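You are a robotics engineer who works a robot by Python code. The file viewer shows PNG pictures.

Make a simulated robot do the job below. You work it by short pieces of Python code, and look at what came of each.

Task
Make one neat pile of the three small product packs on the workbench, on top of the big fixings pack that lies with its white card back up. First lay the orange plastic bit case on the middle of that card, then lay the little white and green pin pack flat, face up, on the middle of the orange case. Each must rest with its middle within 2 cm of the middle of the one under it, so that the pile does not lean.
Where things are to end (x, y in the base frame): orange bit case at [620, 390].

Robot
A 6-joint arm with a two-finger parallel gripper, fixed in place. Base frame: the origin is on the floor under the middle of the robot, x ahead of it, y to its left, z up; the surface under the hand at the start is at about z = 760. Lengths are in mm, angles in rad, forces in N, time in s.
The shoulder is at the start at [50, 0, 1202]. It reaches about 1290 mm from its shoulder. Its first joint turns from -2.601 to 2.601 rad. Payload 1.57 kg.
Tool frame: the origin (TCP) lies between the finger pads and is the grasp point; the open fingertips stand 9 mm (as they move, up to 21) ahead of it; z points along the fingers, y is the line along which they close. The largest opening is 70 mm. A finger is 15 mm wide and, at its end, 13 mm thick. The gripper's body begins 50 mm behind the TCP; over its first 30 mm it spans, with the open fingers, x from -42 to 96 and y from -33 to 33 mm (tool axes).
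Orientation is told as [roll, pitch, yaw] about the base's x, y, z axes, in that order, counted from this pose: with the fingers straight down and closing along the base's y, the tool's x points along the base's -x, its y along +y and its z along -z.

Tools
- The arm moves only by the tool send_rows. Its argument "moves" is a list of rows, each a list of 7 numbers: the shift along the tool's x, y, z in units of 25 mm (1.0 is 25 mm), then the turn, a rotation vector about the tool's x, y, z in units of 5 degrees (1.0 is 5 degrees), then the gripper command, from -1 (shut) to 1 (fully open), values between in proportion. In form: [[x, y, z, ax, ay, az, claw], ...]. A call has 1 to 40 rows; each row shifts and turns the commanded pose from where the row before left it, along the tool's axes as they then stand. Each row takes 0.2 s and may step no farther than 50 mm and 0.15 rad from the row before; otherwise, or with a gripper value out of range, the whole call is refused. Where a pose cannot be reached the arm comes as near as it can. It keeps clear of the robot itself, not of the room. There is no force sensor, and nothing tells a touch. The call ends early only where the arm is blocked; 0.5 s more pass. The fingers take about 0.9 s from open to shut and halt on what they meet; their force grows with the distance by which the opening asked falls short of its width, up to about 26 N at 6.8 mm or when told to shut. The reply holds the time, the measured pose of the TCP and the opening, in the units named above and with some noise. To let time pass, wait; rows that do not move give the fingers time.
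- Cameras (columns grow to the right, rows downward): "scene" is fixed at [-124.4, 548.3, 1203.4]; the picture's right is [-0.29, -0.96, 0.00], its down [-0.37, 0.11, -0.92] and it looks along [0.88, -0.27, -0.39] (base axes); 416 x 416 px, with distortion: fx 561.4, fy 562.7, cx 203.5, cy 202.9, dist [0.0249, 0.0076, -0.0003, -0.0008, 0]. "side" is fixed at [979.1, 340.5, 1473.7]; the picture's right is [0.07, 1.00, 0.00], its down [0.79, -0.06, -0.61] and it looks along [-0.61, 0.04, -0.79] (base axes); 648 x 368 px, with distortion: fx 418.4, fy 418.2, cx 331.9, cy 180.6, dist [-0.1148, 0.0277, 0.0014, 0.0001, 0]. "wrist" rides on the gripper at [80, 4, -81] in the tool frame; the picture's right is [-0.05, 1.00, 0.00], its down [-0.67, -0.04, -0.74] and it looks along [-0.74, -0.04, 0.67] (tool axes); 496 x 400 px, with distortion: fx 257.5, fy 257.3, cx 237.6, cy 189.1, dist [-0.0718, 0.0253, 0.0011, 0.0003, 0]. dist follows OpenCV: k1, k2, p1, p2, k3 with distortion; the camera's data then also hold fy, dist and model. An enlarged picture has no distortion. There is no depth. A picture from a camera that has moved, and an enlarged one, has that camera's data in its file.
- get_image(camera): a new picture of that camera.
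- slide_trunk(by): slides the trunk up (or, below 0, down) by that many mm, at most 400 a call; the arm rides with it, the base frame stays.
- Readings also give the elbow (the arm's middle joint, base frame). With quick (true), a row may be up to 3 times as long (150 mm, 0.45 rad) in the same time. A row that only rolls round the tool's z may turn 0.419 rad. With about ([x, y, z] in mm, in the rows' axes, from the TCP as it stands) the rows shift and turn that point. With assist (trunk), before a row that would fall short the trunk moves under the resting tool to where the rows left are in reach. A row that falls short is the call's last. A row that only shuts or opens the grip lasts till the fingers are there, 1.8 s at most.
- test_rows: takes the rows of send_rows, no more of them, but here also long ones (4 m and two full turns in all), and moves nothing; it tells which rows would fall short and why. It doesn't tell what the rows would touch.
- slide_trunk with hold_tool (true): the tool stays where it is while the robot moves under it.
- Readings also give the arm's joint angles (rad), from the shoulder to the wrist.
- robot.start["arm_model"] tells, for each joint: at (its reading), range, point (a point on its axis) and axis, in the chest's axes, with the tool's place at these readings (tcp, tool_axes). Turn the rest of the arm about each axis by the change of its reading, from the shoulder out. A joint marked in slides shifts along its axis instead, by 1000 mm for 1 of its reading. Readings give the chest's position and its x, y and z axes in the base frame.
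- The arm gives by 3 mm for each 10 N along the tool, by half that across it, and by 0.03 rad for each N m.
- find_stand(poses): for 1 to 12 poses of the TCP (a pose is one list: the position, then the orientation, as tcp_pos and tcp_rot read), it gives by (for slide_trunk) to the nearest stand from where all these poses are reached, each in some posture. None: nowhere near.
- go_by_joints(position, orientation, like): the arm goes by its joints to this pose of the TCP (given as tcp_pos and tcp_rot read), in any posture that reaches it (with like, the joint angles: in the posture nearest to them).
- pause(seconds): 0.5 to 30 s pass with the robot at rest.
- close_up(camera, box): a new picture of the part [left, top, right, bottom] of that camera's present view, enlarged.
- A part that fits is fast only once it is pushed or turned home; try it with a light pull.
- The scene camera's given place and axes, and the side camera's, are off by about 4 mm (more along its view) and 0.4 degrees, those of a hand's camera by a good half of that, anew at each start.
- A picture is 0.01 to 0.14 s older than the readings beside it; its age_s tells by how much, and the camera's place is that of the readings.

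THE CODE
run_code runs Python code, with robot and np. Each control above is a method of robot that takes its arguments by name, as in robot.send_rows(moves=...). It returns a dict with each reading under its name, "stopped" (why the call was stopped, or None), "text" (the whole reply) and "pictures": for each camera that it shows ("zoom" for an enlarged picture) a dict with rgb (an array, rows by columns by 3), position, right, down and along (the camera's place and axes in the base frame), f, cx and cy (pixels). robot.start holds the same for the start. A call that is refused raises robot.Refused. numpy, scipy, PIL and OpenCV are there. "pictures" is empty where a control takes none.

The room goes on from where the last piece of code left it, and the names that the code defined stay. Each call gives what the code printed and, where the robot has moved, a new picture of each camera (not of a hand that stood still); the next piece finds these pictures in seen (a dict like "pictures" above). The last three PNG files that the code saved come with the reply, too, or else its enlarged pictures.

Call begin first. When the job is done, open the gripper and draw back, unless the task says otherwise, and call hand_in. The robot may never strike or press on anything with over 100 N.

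Request:
begin()

```text
The code runs in /workdir/runs/start0.
clock: 0.0
tcp_pos: [573.3, 440.9, 1014.9]
tcp_rot: [-0.001, -0.001, -0.001]
gripper_width: 69.4
joint angles: [-0.698, 0.0, 0.086, 0.117, 0.0, -1.569, 0.698]
elbow: [495.5, 374.5, 1202.3]
trunk travel left (down, up): [-697.0, 273.0]
chest position: [-0.2, -0.6, 1202.4]
chest axes: [[1.0, 0.0004, -0.0001], [-0.0004, 1.0, -0.0001], [0.0001, 0.0001, 1.0]]
at 0 s; pictures: scene, wrist, side
```

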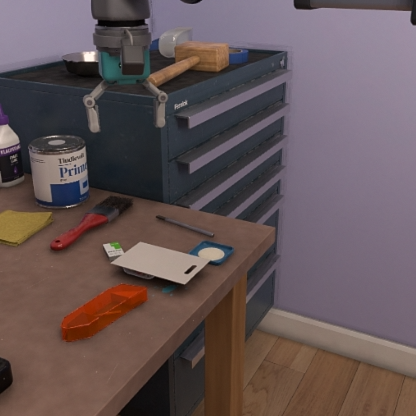

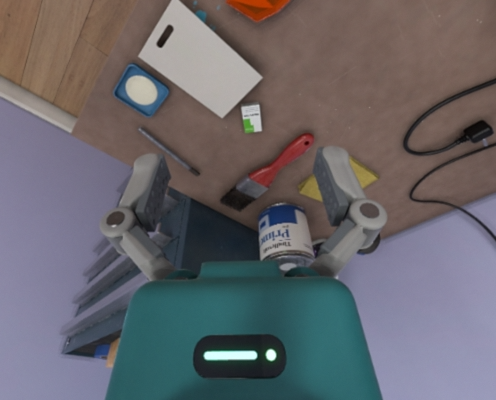

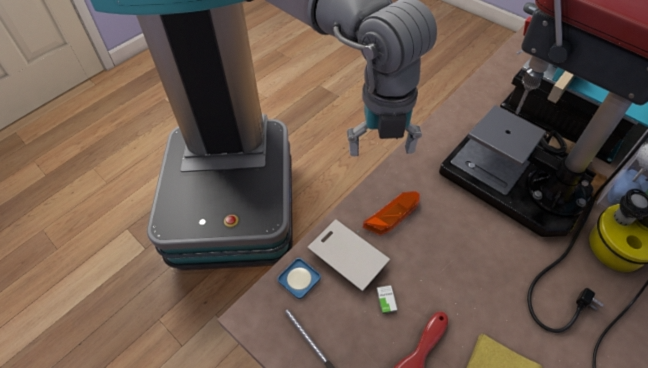

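```python
print(robot.start.keys())
print(robot.start['arm_model'])
for k,v in robot.start['pictures'].items():
    print(k,{a:b for a,b in v.items() if a!='rgb'})
from PIL import Image
r=robot.close_up(camera='scene',box=[50,210,250,360]); Image.fromarray(r['pictures']['zoom']['rgb']).save('a.png'); Z1=r['pictures']['zoom']
print({a:b for a,b in Z1.items() if a!='rgb'},Z1['rgb'].shape)
r=robot.close_up(camera='side',box=[270,180,440,330]); Image.fromarray(r['pictures']['zoom']['rgb']).save('b.png'); Z2=r['pictures']['zoom']
r=robot.close_up(camera='wrist',box=[110,0,310,150]); Image.fromarray(r['pictures']['zoom']['rgb']).save('c.png'); Z3=r['pictures']['zoom']
```

```text
dict_keys(['stopped', 'text', 'clock', 'tcp_pos', 'tcp_rot', 'gripper_width', 'joint angles', 'elbow', 'trunk travel left (down, up)', 'chest position', 'chest axes', 'pictures', 'arm_model'])
{'at': [-0.69831, 0.0, 0.08587, 0.11694, -0.00052, -1.56923, 0.69831], 'range': [[-2.56563, 2.56563], [0.0, 0.0], [0.0, 0.31416], [0.0, 0.31416], [-2.86234, 2.86234], [-2.00713, 2.00713], [-3.00197, 3.00197]], 'point': [[49.9, -0.1, -109.8], [49.9, -0.1, 0.2], [391.4, 286.6, 0.2], [496.3, 374.6, 0.2], [496.3, 374.6, 0.2], [572.9, 438.9, 0.2], [573.0, 439.0, -64.8]], 'axis': [[0.0001, 0.0001, -1.0], [0.0, 0.0, 0.0], [0.7659, 0.643, 0.0001], [0.7659, 0.643, 0.0001], [0.7659, 0.643, 0.0001], [0.643, -0.7659, 0.0005], [0.0015, 0.0007, -1.0]], 'slides': [False, False, True, True, False, False, False], 'tcp': [573.2, 439.1, -185.9], 'tool_axes': [[-1.0, -0.0001, -0.0015], [-0.0001, 1.0, 0.0007], [0.0015, 0.0007, -1.0]]}
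scene {'position': array([-124.4,  548.3, 1203.4]), 'right': array([-0.2914, -0.9566,  0.    ]), 'down': array([-0.3732,  0.1137, -0.9208]), 'along': array([ 0.8808, -0.2683, -0.3901]), 'f': 561.4, 'cx': 203.5, 'cy': 202.9, 'fy': 562.7, 'dist': array([ 0.0249,  0.0076, -0.0003, -0.0008,  0.    ]), 'model': 'radial', 'age_s': 0.1}
wrist {'position': array([ 493.2,  442.5, 1094.4]), 'right': array([5.340e-02, 9.986e-01, 5.000e-04]), 'down': array([ 0.6653, -0.0359,  0.7457]), 'along': array([ 0.7447, -0.0395, -0.6662]), 'f': 257.5, 'cx': 237.6, 'cy': 189.1, 'fy': 257.3, 'dist': array([-0.0718,  0.0253,  0.0011,  0.0003,  0.    ]), 'model': 'radial', 'age_s': 0.047}
side {'position': array([ 979.1,  340.5, 1473.7]), 'right': array([0.0696, 0.9976, 0.    ]), 'down': array([ 0.7923, -0.0552, -0.6076]), 'along': array([-0.6061,  0.0423, -0.7943]), 'f': 418.4, 'cx': 331.9, 'cy': 180.6, 'fy': 418.2, 'dist': array([-1.148e-01,  2.770e-02,  1.400e-03,  1.000e-04,  0.000e+00]), 'model': 'radial', 'age_s': 0.079}
{'position': array([-124.4,  548.3, 1203.4]), 'right': array([-0.2914, -0.9566,  0.    ]), 'down': array([-0.3732,  0.1137, -0.9208]), 'along': array([ 0.8808, -0.2683, -0.3901]), 'f': 1170.1, 'cx': 318.9, 'cy': 37.5, 'age_s': 0.1} (416, 416, 3)
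at 0 s; pictures: a.png, b.png, c.png
```

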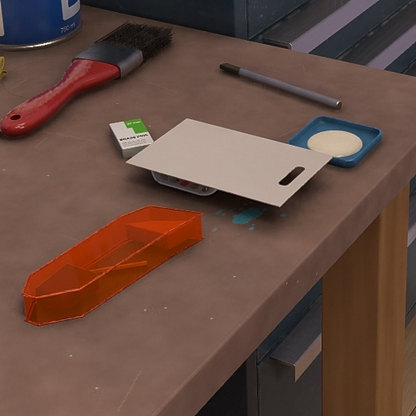

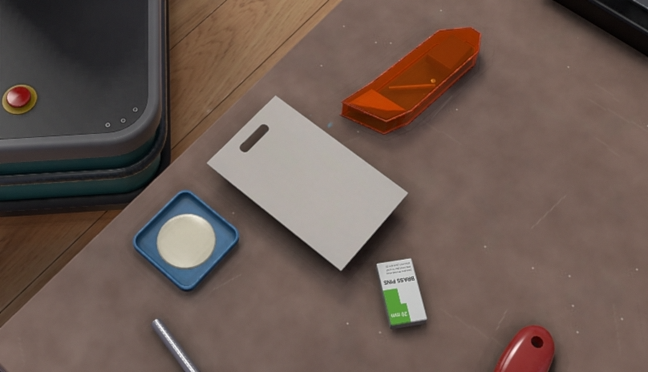

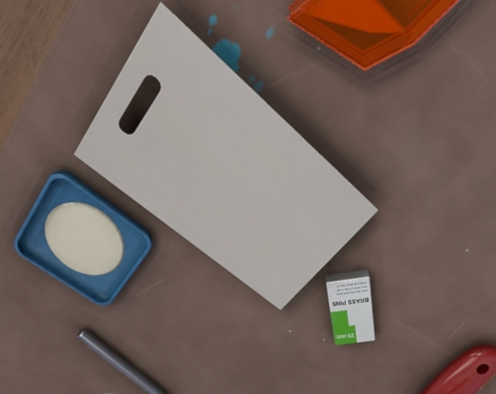

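```python
import cv2
from scipy.spatial.transform import Rotation as Rot
def ray(P,u,v):
    fy=P.get('fy',P['f'])
    if 'dist' in P and P['dist'] is not None:
        K=np.array([[P['f'],0,P['cx']],[0,fy,P['cy']],[0,0,1.]])
        x,y=cv2.undistortPoints(np.array([[[u,v]]],float),K,np.array(P['dist'],float))[0,0]
    else:
        x,y=(u-P['cx'])/P['f'],(v-P['cy'])/fy
    d=np.array(P['right'])*x+np.array(P['down'])*y+np.array(P['along'])
    return np.array(P['position'],float),d/np.linalg.norm(d)
def onz(P,u,v,z):
    o,d=ray(P,u,v); return o+d*(z-o[2])/d[2]
def tri(obs):
    A=np.zeros((3,3));b=np.zeros(3);rs=[ray(*o) for o in obs]
    for o,d in rs:
        M=np.eye(3)-np.outer(d,d);A+=M;b+=M@o
    p=np.linalg.solve(A,b)
    return p.round(1),[round(float(np.linalg.norm(np.cross(p-o,d))),1) for o,d in rs]
def proj(P,p):
    q=np.array(p,float)-P['position'];x,y,z=q@P['right'],q@P['down'],q@P['along']
    x/=z;y/=z
    if 'dist' in P:
        k1,k2,p1,p2,k3=P['dist'];r2=x*x+y*y;s=1+k1*r2+k2*r2*r2+k3*r2**3
        x,y=x*s+2*p1*x*y+p2*(r2+2*x*x),y*s+p1*(r2+2*y*y)+2*p2*x*y
    return np.array([P['f']*x+P['cx'],P.get('fy',P['f'])*y+P['cy']])
for n,obs in dict(A=[(Z1,333,157),(Z2,207,163),(Z3,75,153)],B=[(Z1,280,207),(Z2,276,96),(Z3,161,2)],C=[(Z1,126,161),(Z2,408,193),(Z3,378,210)],D=[(Z1,187,118),(Z2,341,270),(Z3,281,309)],
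   pin1=[(Z1,109,124),(Z2,427,320),(Z3,375,341)],pin2=[(Z1,141,119),(Z2,391,326),(Z3,335,345)],pen=[(Z1,339,104),(Z2,155,321),(Z3,82,332)]).items():
    print(n,tri(obs),tri(obs[:2]),tri(obs[1:]))
def zoom(cam,box,name):
    r=robot.close_up(camera=cam,box=box);Z=r['pictures']['zoom'];Image.fromarray(Z['rgb']).save(name);return Z
Z4=zoom('scene',[55,265,155,355],'a.png')
Z5=zoom('side',[350,180,435,240],'b.png')
Z6=zoom('scene',[95,220,215,300],'c.png')
```

```text
A (array([602.2, 319.3, 782.9]), [3.5, 2.5, 1.6]) (array([603.2, 318.7, 783.6]), [2.8, 2.8]) (array([602.1, 320.6, 780.7]), [0.8, 0.8])
B (array([546.4, 375.5, 783.3]), [3.6, 3.2, 0.7]) (array([546.9, 375.2, 783.4]), [3.4, 3.4]) (array([546.5, 377.2, 782.4]), [1.4, 1.4])
C (array([638.2, 466.7, 784.3]), [3.2, 4.0, 2.3]) (array([640.1, 466.8, 785.2]), [3.3, 3.3]) (array([638. , 468.6, 780.3]), [2.4, 2.4])
D (array([694.1, 410.6, 783.5]), [3.6, 3.5, 2.5]) (array([696.1, 410.4, 784.8]), [3.1, 3.1]) (array([694.1, 412.2, 779.5]), [1.8, 1.8])
pin1 (array([729.6, 467.7, 769.6]), [3.2, 3.8, 2.7]) (array([731.4, 467.9, 771. ]), [3.1, 3.1]) (array([729.7, 469.6, 765.7]), [2.4, 2.4])
pin2 (array([731.8, 441.9, 769. ]), [3.5, 4.0, 2.7]) (array([733.6, 441.9, 770.5]), [3.3, 3.3]) (array([731.9, 443.7, 765.1]), [2.3, 2.3])
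pen (array([715.5, 278.3, 765.7]), [4.5, 2.3, 3.3]) (array([717.1, 277.3, 767.6]), [2.9, 2.9]) (array([715.4, 279.3, 761.2]), [0.3, 0.3])
at 0 s; pictures: a.png, b.png, c.png
```

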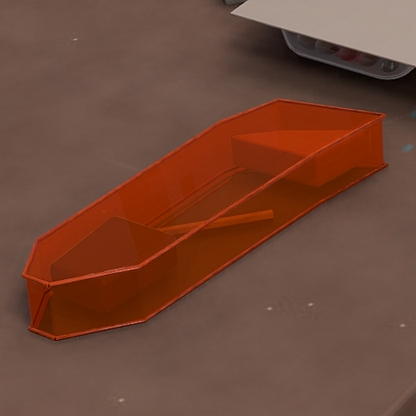

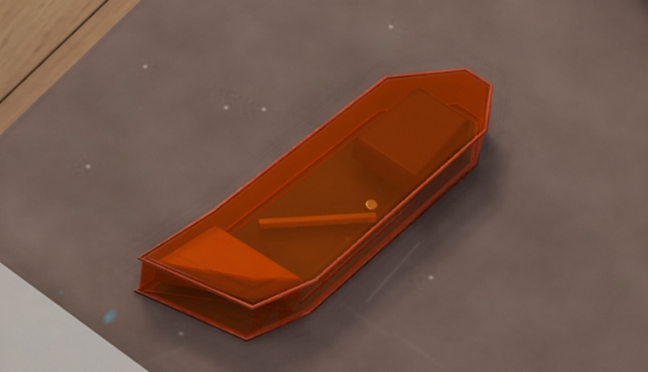

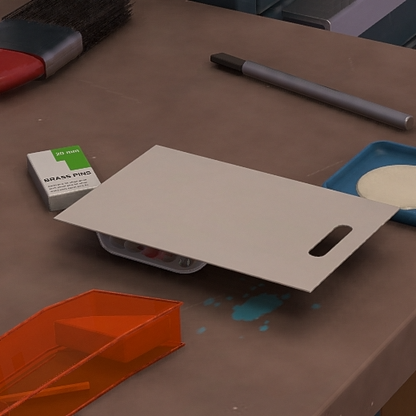

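```python
for n,obs in dict(t1=[(Z4,384,115),(Z5,139,259)],b1=[(Z4,388,165),(Z5,135,291)],t2=[(Z4,279,100),(Z5,253,307)],t3=[(Z4,221,120),(Z5,316,281)],
  t4=[(Z4,37,240),(Z5,486,130)],t5=[(Z4,23,275),(Z5,492,86)],t6=[(Z4,50,284),(Z5,468,70)],t7=[(Z4,141,266),(Z5,386,76)],b6=[(Z4,55,339),(Z5,462,105)]).items():
    print(n,tri(obs))
for z in (780,785):
    print([onz(Z5,u,v,z).round(0)[:2].tolist() for u,v in [(139,259),(253,307),(316,281),(486,130),(492,86),(468,70),(386,76),(212,212)]])
```

```text
t1 (array([556.2, 427.1, 782.6]), [2.9, 2.9])
b1 (array([555.9, 426.8, 762.8]), [3.2, 3.2])
t2 (array([576.2, 460. , 782.8]), [3.3, 3.3])
t3 (array([568.6, 480.9, 783.2]), [3.2, 3.2])
t4 (array([515.7, 545.4, 782.7]), [3.0, 3.0])
t5 (array([498.3, 550.8, 782.6]), [3.0, 3.0])
t6 (array([491.3, 543.7, 782.6]), [3.4, 3.4])
t7 (array([491.9, 516.3, 782.9]), [3.3, 3.3])
b6 (array([491.4, 544.5, 762.6]), [3.8, 3.8])
[[555.0, 430.0], [575.0, 464.0], [567.0, 485.0], [514.0, 549.0], [497.0, 555.0], [489.0, 548.0], [490.0, 520.0], [539.0, 456.0]]
[[558.0, 430.0], [578.0, 463.0], [570.0, 484.0], [517.0, 548.0], [500.0, 553.0], [493.0, 547.0], [494.0, 519.0], [542.0, 455.0]]
at 0 s; pictures: none, as the robot has not moved
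```

```python
R0=np.diag([-1.,1,-1])
def RR(yaw=0,pitch=0,roll=0):
    # yaw about base z, pitch/roll in the yawed frame (deg)
    return Rot.from_euler('ZYX',[yaw,pitch,roll],degrees=True).as_matrix()@R0
def Rmeas(r): return Rot.from_euler('xyz',r['tcp_rot']).as_matrix()@R0
S=dict(p=np.array(robot.start['tcp_pos'],float),R=RR(0),g=1.0)
def mkrows(p,R,g=None,step=25,astep=0.12,p0=None,Rs=None):
    p0=S['p'] if p0 is None else p0; Rs=S['R'] if Rs is None else Rs
    g=S['g'] if g is None else g
    p=np.array(p,float); rv=Rot.from_matrix(Rs.T@R).as_rotvec()
    n=int(max(1,np.ceil(np.linalg.norm(p-p0)/step),np.ceil(np.linalg.norm(rv)/astep)))
    rows=[];Rc=Rs.copy()
    for i in range(n):
        d=Rc.T@((p-p0)/n)
        rows.append([*(d/25),*(np.degrees(rv/n)/5),g]); Rc=Rc@Rot.from_rotvec(rv/n).as_matrix()
    return [[float(x) for x in r] for r in rows]
def show(r):
    print('t',r['clock'],'pos',r['tcp_pos'],'rot',np.degrees(r['tcp_rot']).round(1),'w',r['gripper_width'],'J',r['joint angles'],'chest',r['chest position'][2],'stopped',r['stopped'])
def move(p,R=None,g=None,step=25,astep=0.12,quiet=False):
    R=S['R'] if R is None else R
    rows=mkrows(p,R,g,step,astep)
    for i in range(0,len(rows),40):
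        r=robot.send_rows(moves=rows[i:i+40])
        if r['stopped']: print('STOP',r['text']);break
    S['p']=np.array(p,float);S['R']=R
    if g is not None:S['g']=g
    S['last']=r
    if not quiet: show(r)
    return r
def test(p,R): print(robot.test_rows(moves=mkrows(p,R,step=49,astep=.14))['text'])
test([510,520,900],RR(-51.5))
r=move([510,520,900],RR(-51.5))
print(r['text'])
```

```text
would fall short: row 1, 2, 3, 4, 5, 6, 7 (row 1: the arm can't take that pose from this posture; short by 21.0 mm and 0.122 rad; no clear posture reaches the last pose from here; with assist the robot looks for a place from which the rows are in reach)
t 0.5 pos [571.9, 439.9, 1016.5] rot [-0.1 -0.1 -0.4] w 69.4 J [-0.7, 0.0, 0.086, 0.117, -0.002, -1.569, 0.709] chest 1202.4 stopped None
clock: 0.5
tcp_pos: [571.9, 439.9, 1016.5]
tcp_rot: [-0.001, -0.001, -0.007]
gripper_width: 69.4
joint angles: [-0.7, 0.0, 0.086, 0.117, -0.002, -1.569, 0.709]
elbow: [490.3, 375.7, 1200.6]
out of reach, approached as far as the arm can: row 1 (row 1: the arm can't take that pose from this posture; short by 19.0 mm and 0.105 rad)
joints allow a turn about the tool's z of: [2.269, -3.665]
trunk travel left (down, up): [-697.0, 273.0]
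chest position: [-0.3, -0.6, 1202.4]
chest axes: [[1.0, 0.0004, 0.0], [-0.0004, 1.0, -0.0001], [0.0, 0.0001, 1.0]]
at 0 s; pictures: scene, wrist, side
```

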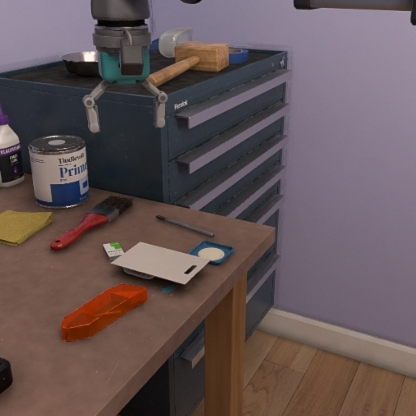

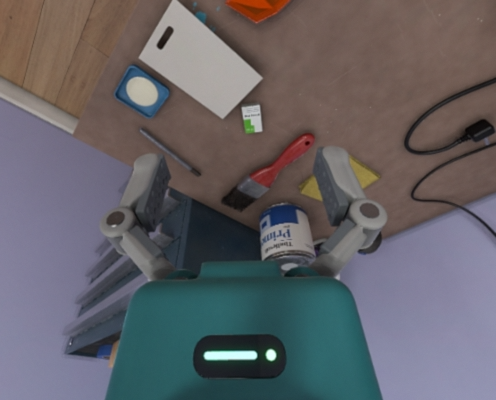

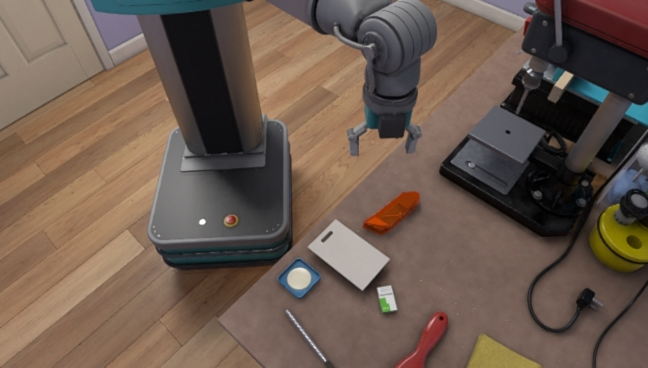

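```python
def sync(r):
    S['p']=np.array(r['tcp_pos'],float);S['R']=Rmeas(r);S['last']=r
sync(r)
test([510,520,S['p'][2]],RR(-51.5))
print(robot.find_stand(poses=[[510,520,900,0,0,np.radians(-51.5)]]))
print(robot.find_stand(poses=[[533,492,772,0,0,np.radians(-51.5)]]))
test([510,520,S['p'][2]-10],RR(-51.5))
test(S['p']+[0,0,-3],S['R'])
test(S['p']+[0,0,-10],S['R'])
```

```text
every row is in reach
{'stopped': None, 'text': 'by: None', 'by': None, 'pictures': {}}
{'stopped': None, 'text': 'by: None', 'by': None, 'pictures': {}}
would fall short: row 2, 4, 6 (row 2: the arm can't take that pose from this posture; short by 8.0 mm and 0.07 rad; no clear posture reaches the last pose from here; with assist the robot looks for a place from which the rows are in reach)
every row is in reach
would fall short: row 1 (row 1: the arm can't take that pose from this posture; short by 10.0 mm and 0.0 rad; no clear posture reaches the last pose from here; with assist the robot looks for a place from which the rows are in reach)
at 0 s; pictures: scene, wrist, side
```

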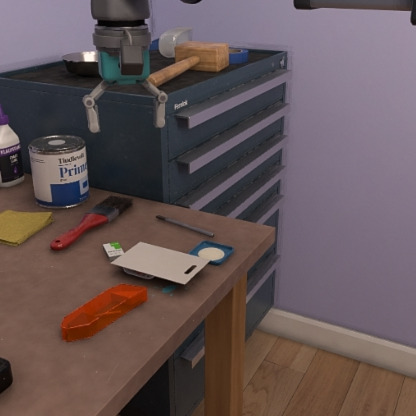

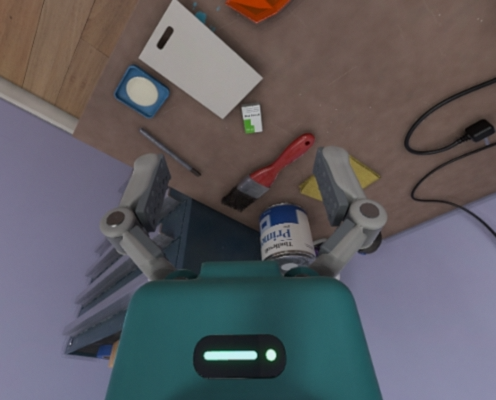

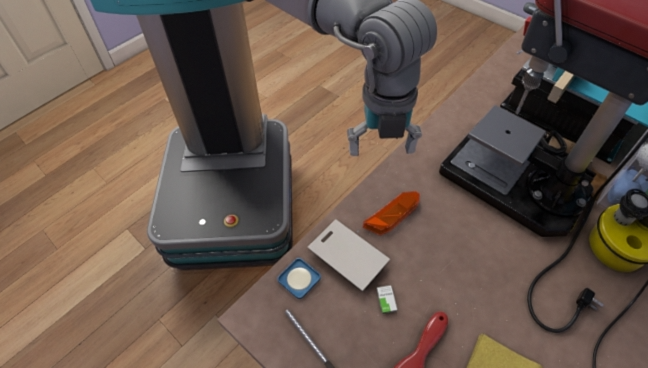

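```python
r=move([515,515,S['p'][2]],RR(-51.5))
def trunk(by):
    r=robot.slide_trunk(by=float(by)); S['p']=S['p']+[0,0,by]; S['last']=r; show(r); return r
r=trunk(-110)
print(r['text'])
```

```text
t 2.6 pos [515.0, 515.0, 1015.3] rot [ -0.1  -0.2 -51.9] w 69.4 J [-0.834, 0.0, 0.093, 0.122, -0.002, -1.571, 1.74] chest 1202.4 stopped None
t 4.1 pos [516.1, 514.9, 904.3] rot [  0.    0.1 -51.6] w 69.4 J [-0.834, 0.0, 0.093, 0.122, 0.0, -1.571, 1.737] chest 1091.3 stopped None
clock: 4.1
tcp_pos: [516.1, 514.9, 904.3]
tcp_rot: [0.0, 0.001, -0.901]
gripper_width: 69.4
joint angles: [-0.834, 0.0, 0.093, 0.122, 0.0, -1.571, 1.737]
elbow: [450.3, 442.3, 1090.5]
trunk travel left (down, up): [-587.0, 383.0]
chest position: [-0.4, 0.1, 1091.3]
chest axes: [[1.0, 0.0003, -0.0002], [-0.0003, 1.0, -0.0003], [0.0002, 0.0003, 1.0]]
at 4 s; pictures: scene, wrist, side
```

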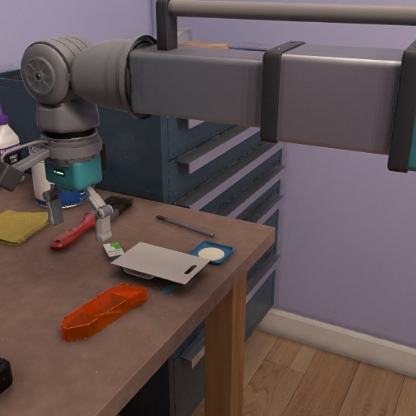

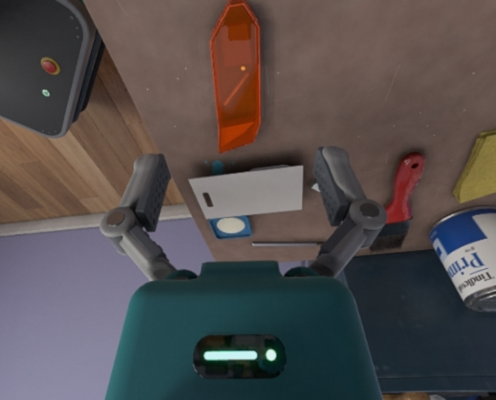

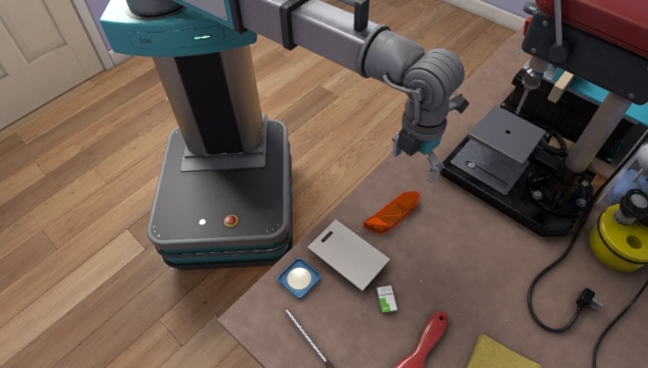

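```python
W1=zoom('wrist',[150,0,330,160],'a.png')
W2=zoom('wrist',[180,135,330,235],'b.png')
print({a:b for a,b in W1.items() if a!='rgb'},W1['rgb'].shape)
W3=zoom('scene',[105,235,185,295],'c.png')
```

```text
{'position': array([469.9, 580.5, 985.3]), 'right': array([ 8.161e-01,  5.778e-01, -6.000e-04]), 'down': array([ 0.3853, -0.5435,  0.7458]), 'along': array([ 0.4306, -0.6089, -0.6663]), 'f': 603.5, 'cx': 242.3, 'cy': 462.5, 'age_s': 0.029} (394, 496, 3)
at 4 s; pictures: a.png, b.png, c.png
```

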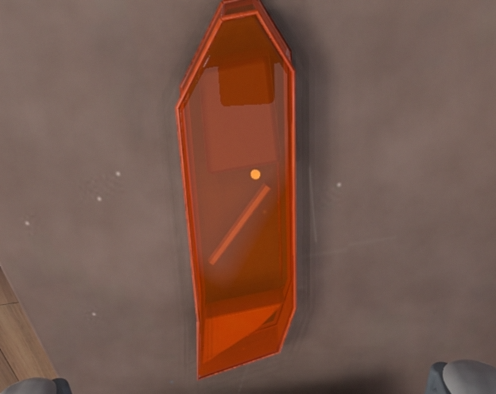

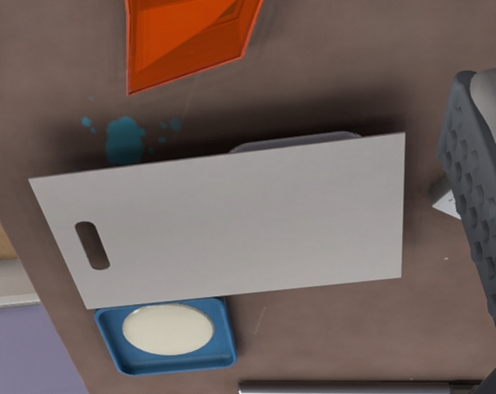

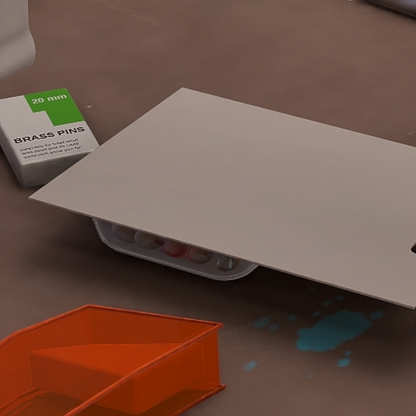

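```python
print('card')
cB=tri([(W2,28,178),(Z3,161,2)]);cC=tri([(W2,405,132),(Z3,378,210)]);cD=tri([(W2,401,277),(Z3,281,309)]);cA=tri([(W2,86,309),(Z3,75,153)])
for c in (cA,cB,cC,cD):print(c)
print(tri([(W2,28,178),(Z2,276,96)]),tri([(W2,405,132),(Z2,408,193)]),tri([(W2,401,277),(Z2,341,270)]),tri([(W2,86,309),(Z2,207,163)]))
cc=np.mean([c[0] for c in (cA,cB,cC,cD)],0);print(cc)
u=(cC[0]+cD[0]-cA[0]-cB[0]);u[2]=0;u/=np.linalg.norm(u);v=np.array([-u[1],u[0],0]);print(np.degrees(np.arctan2(u[1],u[0])))
def cardf(p):q=np.array(p)-cc;return np.array([q@u,q@v,p[2]]).round(1)
for z in (760,763,766):
    print(z,[cardf(onz(W2,a,b,z)) for a,b in [(230,151),(245,142),(345,131),(362,136)]])
print('scene card corners',[cardf(onz(W3,a,b,783)) for a,b in [(28,198),(183,88),(415,308)]])
for z in (760,763,766):
    print(z,[cardf(onz(W3,a,b,z)) for a,b in [(100,238),(112,250),(222,280),(240,277),(256,267)]])
print('case')
top=[(198,378),(279,351),(296,308),(294,71),(257,12),(223,15),(177,108),(197,315)]
s5=[(139,259),(253,307),(316,281),(486,130),(492,86),(468,70),(386,76),(212,212)]
for a,b in zip(top,s5): print(tri([(W1,*a),(Z5,*b)]),onz(W1,*a,781).round(1))
```

```text
card
(array([601.1, 320.6, 782.7]), [0.1, 0.1])
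(array([546.1, 375.5, 781.2]), [0.2, 0.2])
(array([637.5, 466.3, 780.5]), [0.1, 0.1])
(array([692.5, 410.7, 781.7]), [0.2, 0.2])
(array([546. , 377.8, 782.4]), [1.2, 1.2]) (array([637.6, 468.9, 781.6]), [2.2, 2.2]) (array([694. , 412.2, 781.2]), [2.0, 2.0]) (array([602.1, 320.7, 781.8]), [1.2, 1.2])
[619.3   393.275 781.525]
44.70068465556501
760 [array([  4.3,  19.9, 760. ]), array([ 10.4,  23.6, 760. ]), array([ 46.8,  23.2, 760. ]), array([ 52.8,  19.7, 760. ])]
763 [array([  4.6,  22.9, 763. ]), array([ 10.6,  26.5, 763. ]), array([ 46.5,  26. , 763. ]), array([ 52.5,  22.6, 763. ])]
766 [array([  4.9,  25.8, 766. ]), array([ 10.8,  29.3, 766. ]), array([ 46.2,  28.9, 766. ]), array([ 52.1,  25.5, 766. ])]
scene card corners [array([ 65.2,  35.3, 783. ]), array([ 65.5, -45.6, 783. ]), array([-66.2,  34.8, 783. ])]
760 [array([ 57.4,  12.3, 760. ]), array([ 50. ,  16.5, 760. ]), array([ 11.2,  15.4, 760. ]), array([  7.5,  11.5, 760. ]), array([  6.5,   4.3, 760. ])]
763 [array([ 54.2,  16.5, 763. ]), array([ 46.9,  20.6, 763. ]), array([  8.3,  19.6, 763. ]), array([  4.6,  15.7, 763. ]), array([  3.6,   8.6, 763. ])]
766 [array([ 51. ,  20.7, 766. ]), array([ 43.7,  24.8, 766. ]), array([  5.4,  23.8, 766. ]), array([  1.7,  19.9, 766. ]), array([7.00e-01, 1.29e+01, 7.66e+02])]
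case
(array([554.6, 429.2, 780.9]), [1.4, 1.4]) [553.9 428.  781. ]
(array([574.5, 462.1, 781.3]), [1.8, 1.8]) [573.8 460.2 781. ]
(array([566.9, 482.9, 781.8]), [1.9, 1.9]) [566.3 480.8 781. ]
(array([515. , 546.3, 783.4]), [2.3, 2.3]) [514.4 543.8 781. ]
(array([497.9, 551.5, 783.8]), [2.4, 2.4]) [497.1 548.9 781. ]
(array([490.7, 545.2, 783.4]), [2.2, 2.2]) [489.8 542.9 781. ]
(array([491.9, 517.9, 784.4]), [1.7, 1.7]) [491.4 515.3 781. ]
(array([537.5, 455. , 778.7]), [1.1, 1.1]) [536.2 455.4 781. ]
at 4 s; pictures: none, as the robot has not moved
```

```python
print('dot',tri([(W1,255,174),(Z5,371,204)]))
def grip(g,n=1):
    r=robot.send_rows(moves=[[0,0,0,0,0,0,float(g)]]*n);S['g']=g;S['last']=r;show(r);return r
def gw(w): return w/35.-1
ims=[];ZZ={};WW={}
for w in (70,50,37,26):
    r=grip(gw(w),3)
    Z=robot.close_up(camera='scene',box=[35,175,125,265])['pictures']['zoom'];ZZ[w]=(Z,r)
    WW[w]=robot.get_image(camera='wrist')['pictures']['wrist']
    im=Z['rgb'].copy()
    p=np.array(r['tcp_pos']);R=Rmeas(r)
    for sgn in (-1,1):
        for dz in (0,10,20):
            q=proj(Z,p+R@np.array([0,sgn*r['gripper_width']/2,dz]));cv2.circle(im,(int(round(q[0])),int(round(q[1]))),2,(0,255,0),-1)
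    ims.append(im)
Image.fromarray(np.vstack([np.hstack(ims[:2]),np.hstack(ims[2:])])).save('a.png')
Image.fromarray(np.vstack([np.hstack([cv2.resize(WW[w]['rgb'][120:270,120:360],None,fx=2.5,fy=2.5,interpolation=cv2.INTER_CUBIC) for w in ws]) for ws in ((70,50),(37,26))])).save('b.png')
```

```text
dot (array([528.1, 509.2, 763.5]), [2.0, 2.0])
t 4.8 pos [515.7, 514.3, 906.0] rot [  0.    0.1 -51.6] w 69.4 J [-0.834, 0.0, 0.093, 0.122, 0.0, -1.571, 1.737] chest 1091.8 stopped None
t 6.4 pos [515.8, 514.3, 906.0] rot [  0.    0.1 -51.6] w 49.4 J [-0.834, 0.0, 0.093, 0.122, 0.0, -1.571, 1.737] chest 1091.7 stopped None
t 7.6 pos [515.8, 514.3, 906.0] rot [  0.    0.1 -51.6] w 36.9 J [-0.834, 0.0, 0.093, 0.122, 0.0, -1.571, 1.737] chest 1091.7 stopped None
t 8.6 pos [515.8, 514.3, 906.0] rot [  0.    0.1 -51.6] w 25.7 J [-0.834, 0.0, 0.093, 0.122, 0.0, -1.571, 1.737] chest 1091.7 stopped None
at 9 s; pictures: scene, wrist, side, a.png, b.png
```

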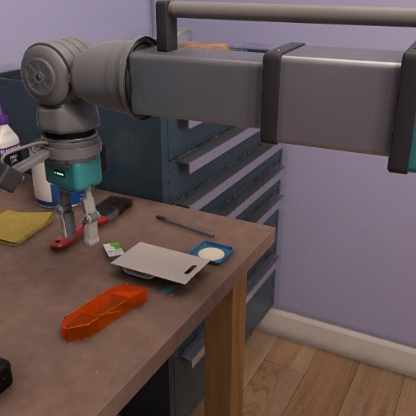

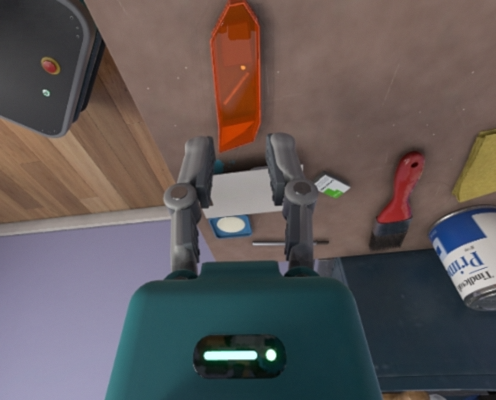

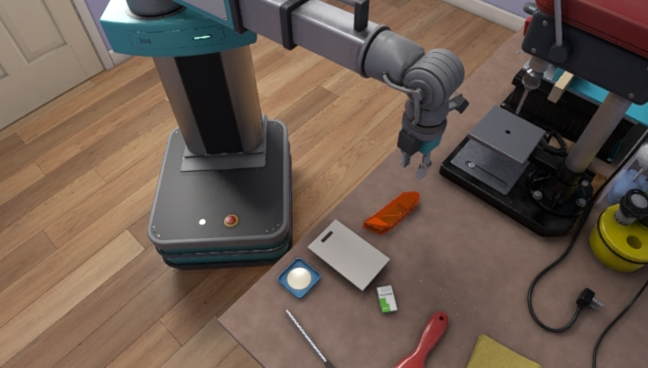

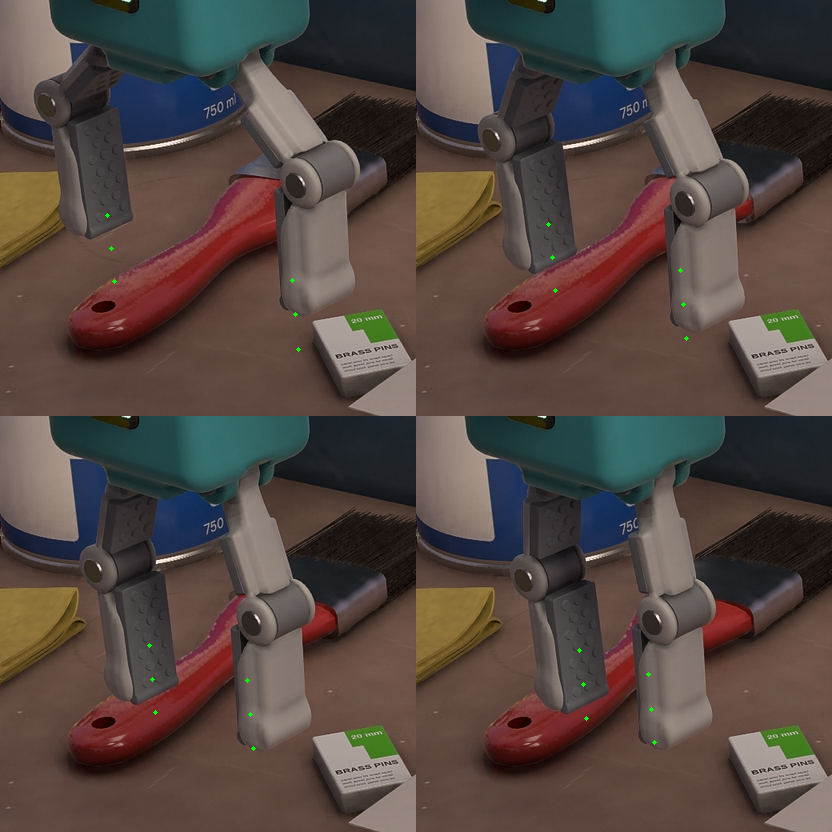

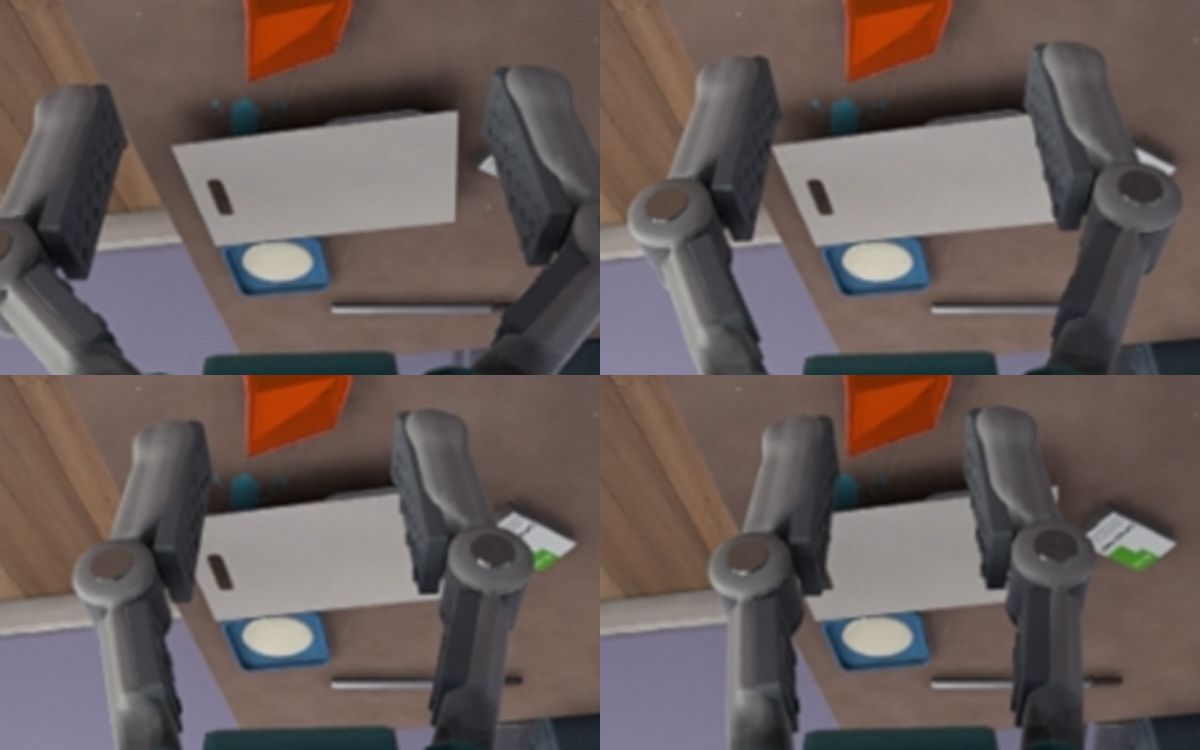

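```python
r=grip(gw(62),2)
S['p'][2]=r['tcp_pos'][2]
r=move([531.7,493.3,S['p'][2]],RR(-51.8))
r=trunk(812-r['tcp_pos'][2])
r=robot.pause(seconds=0.5);show(r)
W4=zoom('wrist',[120,30,360,260],'a.png')
```

```text
t 9.8 pos [515.9, 514.4, 906.0] rot [  0.    0.1 -51.6] w 61.7 J [-0.834, 0.0, 0.093, 0.122, 0.0, -1.571, 1.737] chest 1091.7 stopped None
t 10.6 pos [532.7, 493.5, 905.4] rot [  0.    0.1 -51.6] w 61.7 J [-0.796, 0.0, 0.091, 0.12, 0.002, -1.571, 1.696] chest 1091.7 stopped None
t 12.2 pos [532.0, 493.6, 811.0] rot [  0.    0.1 -51.6] w 61.7 J [-0.796, 0.0, 0.091, 0.12, 0.0, -1.571, 1.698] chest 998.2 stopped None
t 12.7 pos [532.0, 493.6, 811.1] rot [  0.    0.1 -51.6] w 61.7 J [-0.796, 0.0, 0.091, 0.12, 0.0, -1.571, 1.698] chest 998.2 stopped None
at 13 s; pictures: scene, wrist, side, a.png
```

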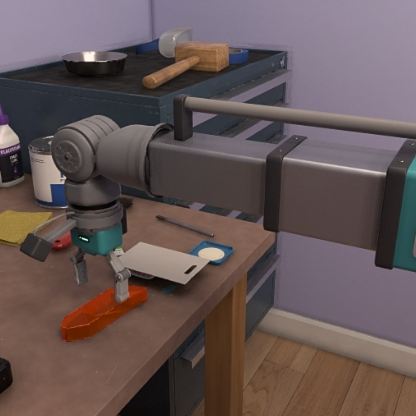

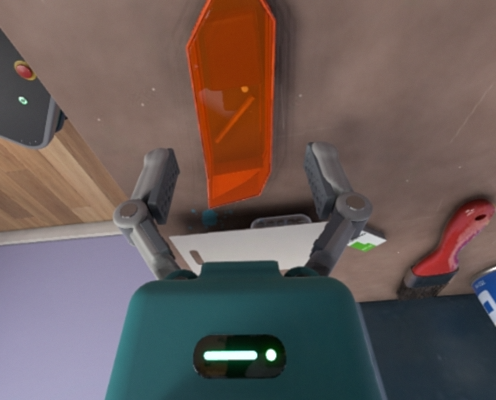

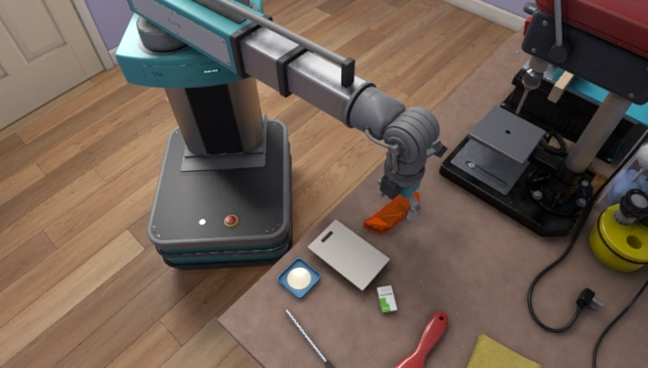

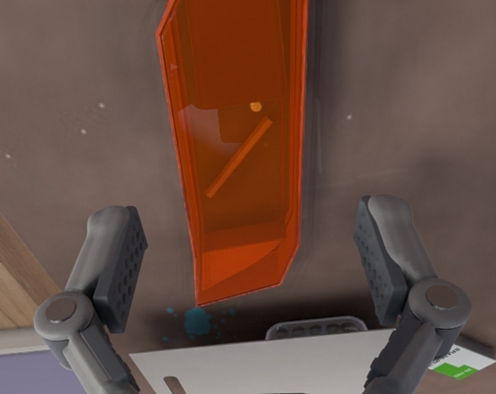

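```python
r=S['last'];p=np.array(r['tcp_pos']);R=Rmeas(r)
def tf(q,r=None):
    r=S['last'] if r is None else r
    return (Rmeas(r).T@(np.array(q)-np.array(r['tcp_pos']))).round(1)
for a,b in [((198,378),(197,305)),((279,351),(281,285)),((296,308),(300,243)),((177,108),(158,35))]:
    t=tri([(W1,*a),(W4,*b)]);print(t,tf(t[0]))
poly=np.array([onz(W1,*a,781) for a in top]);print([tf(q).tolist() for q in poly])
for z in (760,763,766):
    print(z,[cardf(onz(W4,a,b,z)) for a,b in [(266,333),(277,322),(352,316),(367,326)]])
W5=zoom('wrist',[235,195,325,245],'a.png')
W6=zoom('wrist',[170,0,300,110],'b.png')
```

```text
(array([553. , 428.3, 781.7]), [0.6, 0.6]) [-64.3 -24.1  29.2]
(array([571.6, 461.7, 784.4]), [0.7, 0.7]) [-49.6  11.2  26.6]
(array([567.9, 478.3, 776.9]), [0.6, 0.6]) [-34.3  18.6  34.1]
(array([489.8, 520.7, 798.7]), [0.3, 0.3]) [ 47.4 -16.3  12.3]
[[-65.0, -23.6, 29.9], [-52.1, 12.1, 29.9], [-31.4, 19.0, 30.0], [50.2, 17.3, 30.1], [65.0, 7.0, 30.1], [64.8, -2.5, 30.1], [42.3, -18.4, 30.0], [-32.5, -20.4, 30.0]]
760 [array([-1.00e-01,  1.41e+01,  7.60e+02]), array([  6.9,  23.4, 760. ]), array([ 46.3,  22.4, 760. ]), array([ 54.5,  11.8, 760. ])]
763 [array([3.00e-01, 1.85e+01, 7.63e+02]), array([  7.2,  27.6, 763. ]), array([ 45.7,  26.6, 763. ]), array([ 53.7,  16.3, 763. ])]
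766 [array([  0.8,  22.9, 766. ]), array([  7.5,  31.9, 766. ]), array([ 45.1,  30.9, 766. ]), array([ 52.9,  20.8, 766. ])]
at 13 s; pictures: a.png, b.png
```

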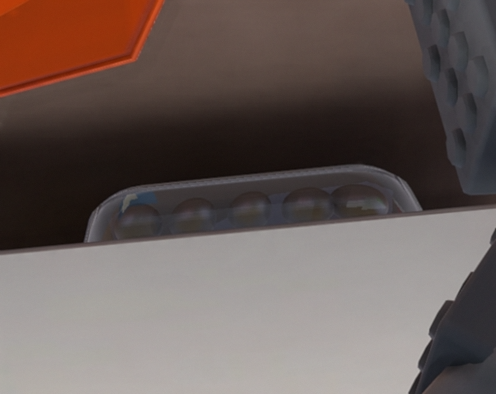

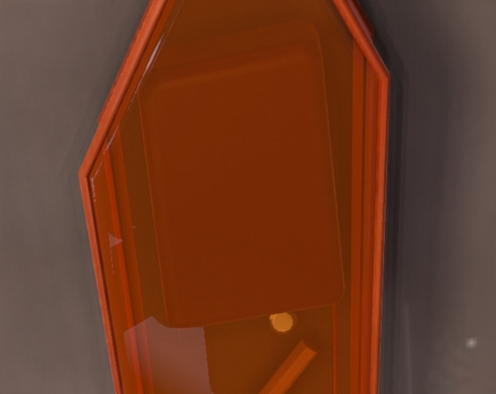

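```python
r=trunk(784.5-S['last']['tcp_pos'][2])
r=robot.pause(seconds=0.5);show(r)
r=grip(gw(46),2)
Za=zoom('scene',[50,250,160,350],'a.png')
```

```text
t 13.6 pos [533.3, 493.9, 785.3] rot [  0.    0.1 -51.6] w 61.7 J [-0.796, 0.0, 0.091, 0.12, 0.0, -1.571, 1.698] chest 970.8 stopped None
t 14.2 pos [533.3, 493.9, 785.3] rot [  0.    0.1 -51.6] w 61.7 J [-0.796, 0.0, 0.091, 0.12, 0.0, -1.571, 1.698] chest 970.9 stopped None
t 15.2 pos [533.2, 493.6, 785.3] rot [  0.    0.1 -51.6] w 45.6 J [-0.796, 0.0, 0.091, 0.12, 0.0, -1.571, 1.696] chest 970.9 stopped None
at 15 s; pictures: scene, wrist, side, a.png
```

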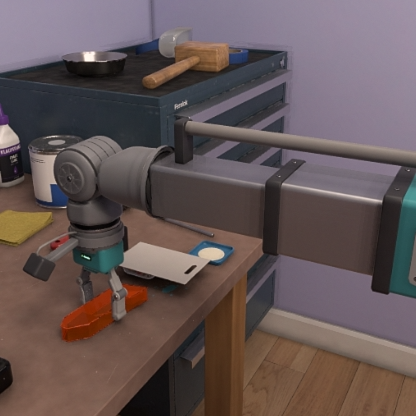

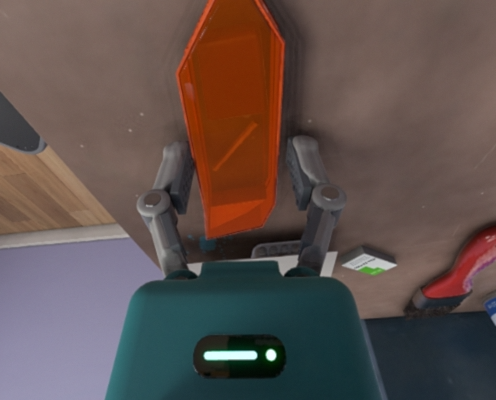

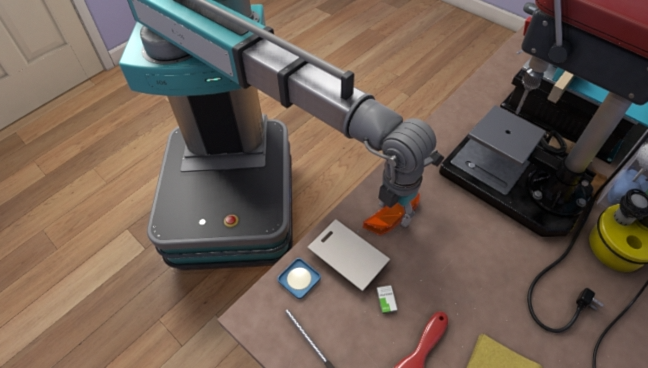

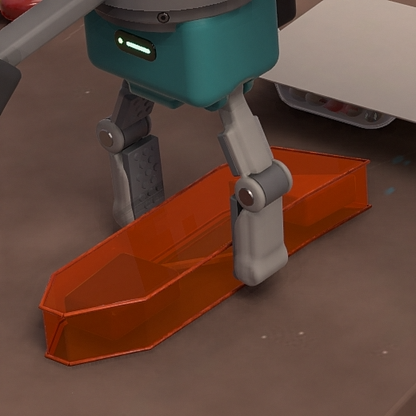

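```python
r=robot.send_rows(moves=[[0,-1.5/25,0,0,0,0,S['g']]]);show(r)
r=grip(gw(40),2)
r=grip(gw(30),3)
Za=zoom('scene',[50,250,160,350],'a.png')
Wg=robot.get_image(camera='wrist')['pictures']['wrist'];G0=S['last']
Wgz=zoom('wrist',[120,0,360,260],'b.png')
```

```text
t 15.5 pos [531.5, 491.5, 784.6] rot [  0.    0.1 -51.6] w 45.6 J [-0.796, 0.0, 0.089, 0.119, 0.0, -1.571, 1.698] chest 970.9 stopped None
t 16.3 pos [531.6, 491.5, 784.5] rot [  0.    0.1 -51.6] w 39.5 J [-0.796, 0.0, 0.089, 0.119, 0.0, -1.571, 1.698] chest 970.9 stopped None
t 17.5 pos [531.1, 492.3, 784.8] rot [  0.    0.1 -51.6] w 39.5 J [-0.796, 0.0, 0.089, 0.119, 0.0, -1.571, 1.698] chest 970.9 stopped None
at 18 s; pictures: scene, wrist, side, a.png, b.png
```

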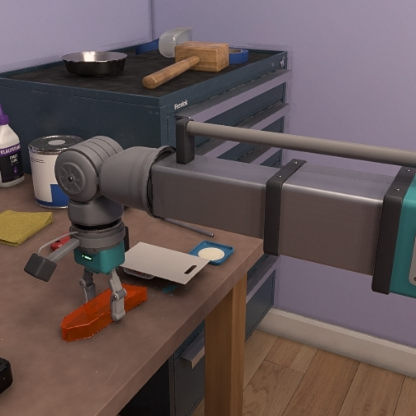

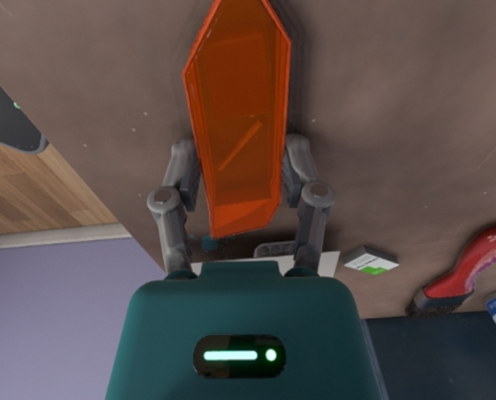

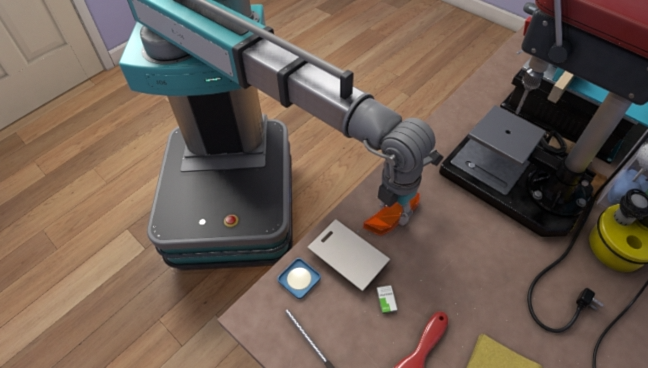

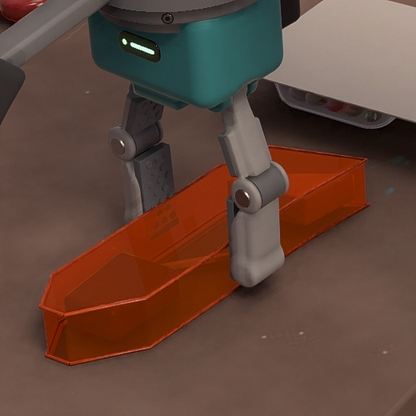

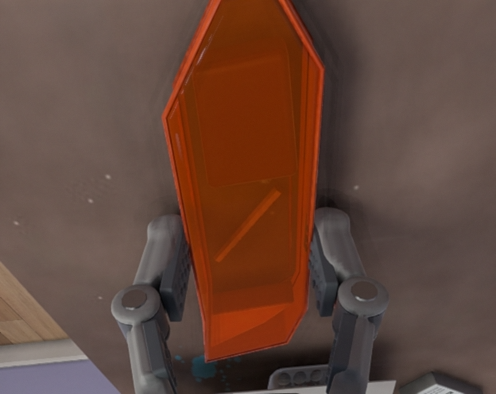

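```python
r=trunk(60)
r=robot.pause(seconds=0.5);show(r);S['last']=r
Za=zoom('scene',[40,210,170,330],'a.png')
Wl=zoom('wrist',[120,0,360,260],'b.png')
```

```text
t 18.8 pos [532.0, 492.4, 846.5] rot [  0.1   0.  -51.6] w 39.5 J [-0.796, 0.0, 0.089, 0.119, 0.0, -1.571, 1.698] chest 1031.2 stopped None
t 19.3 pos [532.0, 492.5, 846.5] rot [ -0.1   0.1 -51.6] w 39.5 J [-0.796, 0.0, 0.089, 0.119, 0.0, -1.571, 1.698] chest 1031.2 stopped None
at 19 s; pictures: scene, wrist, side, a.png, b.png
```

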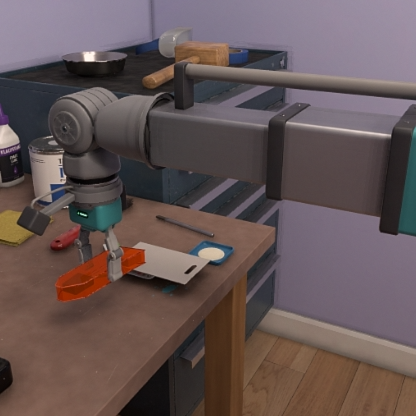

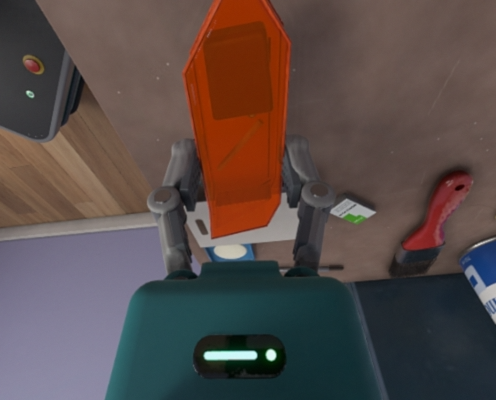

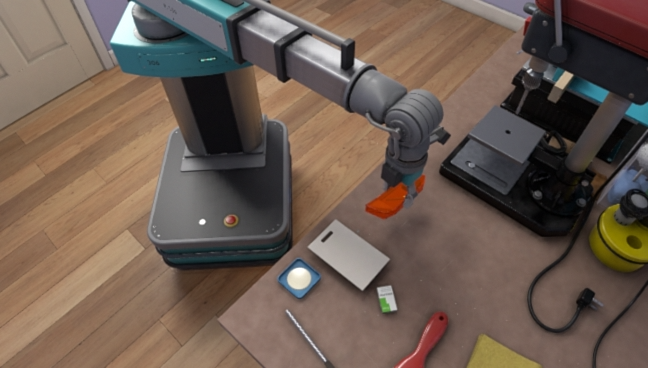

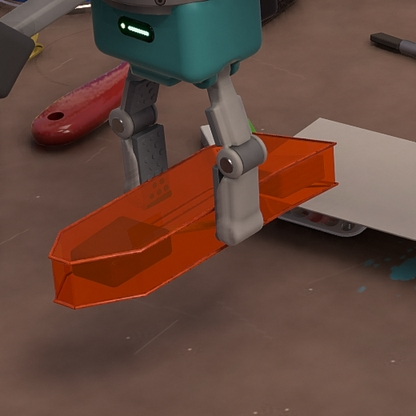

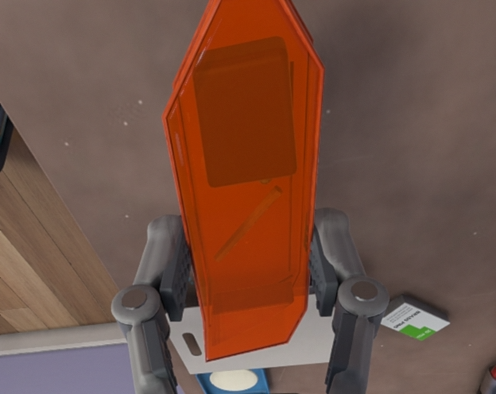

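```python
print('speck',tri([(W1,118,174),(W4,101,106),(Wgz,108,177),(Wl,139,102)]))
print('speck',tri([(W1,339,185),(W4,349,117),(Wgz,356,187),(Wl,328,112)]))
print('speck',tri([(W1,27,223),(W4,8,156),(Wgz,17,223),(Wl,66,143)]))
sync(r); S['R']=RR(-51.6)
tgt=cc+8*u-1*v; print(tgt)
test([tgt[0],tgt[1],S['p'][2]],RR(44.7))
r=move([tgt[0],tgt[1],S['p'][2]],RR(44.7),step=12,astep=0.09)
r=robot.pause(seconds=0.5);show(r);S['last']=r
Za=zoom('scene',[90,190,230,310],'a.png')
Zb=zoom('side',[290,180,420,310],'b.png')
Wc=zoom('wrist',[100,0,380,280],'c.png')
```

```text
speck (array([487.4, 475.8, 757.5]), [0.4, 1.7, 1.6, 0.2])
speck (array([555.4, 520.7, 760.2]), [0.4, 1.5, 1.4, 0.4])
speck (array([467. , 438.2, 757.4]), [0.4, 1.7, 1.5, 0.5])
[625.68973175 398.1914345  781.525     ]
every row is in reach
t 23.5 pos [625.2, 397.6, 844.9] rot [-0.1  0.1 44.5] w 39.5 J [-0.604, 0.0, 0.096, 0.124, -0.002, -1.573, -0.173] chest 1031.6 stopped None
t 24.0 pos [625.2, 397.6, 844.8] rot [ 0.   0.2 44.3] w 39.5 J [-0.606, 0.0, 0.096, 0.124, -0.002, -1.573, -0.169] chest 1031.5 stopped None
at 24 s; pictures: scene, wrist, side, a.png, b.png, c.png
```

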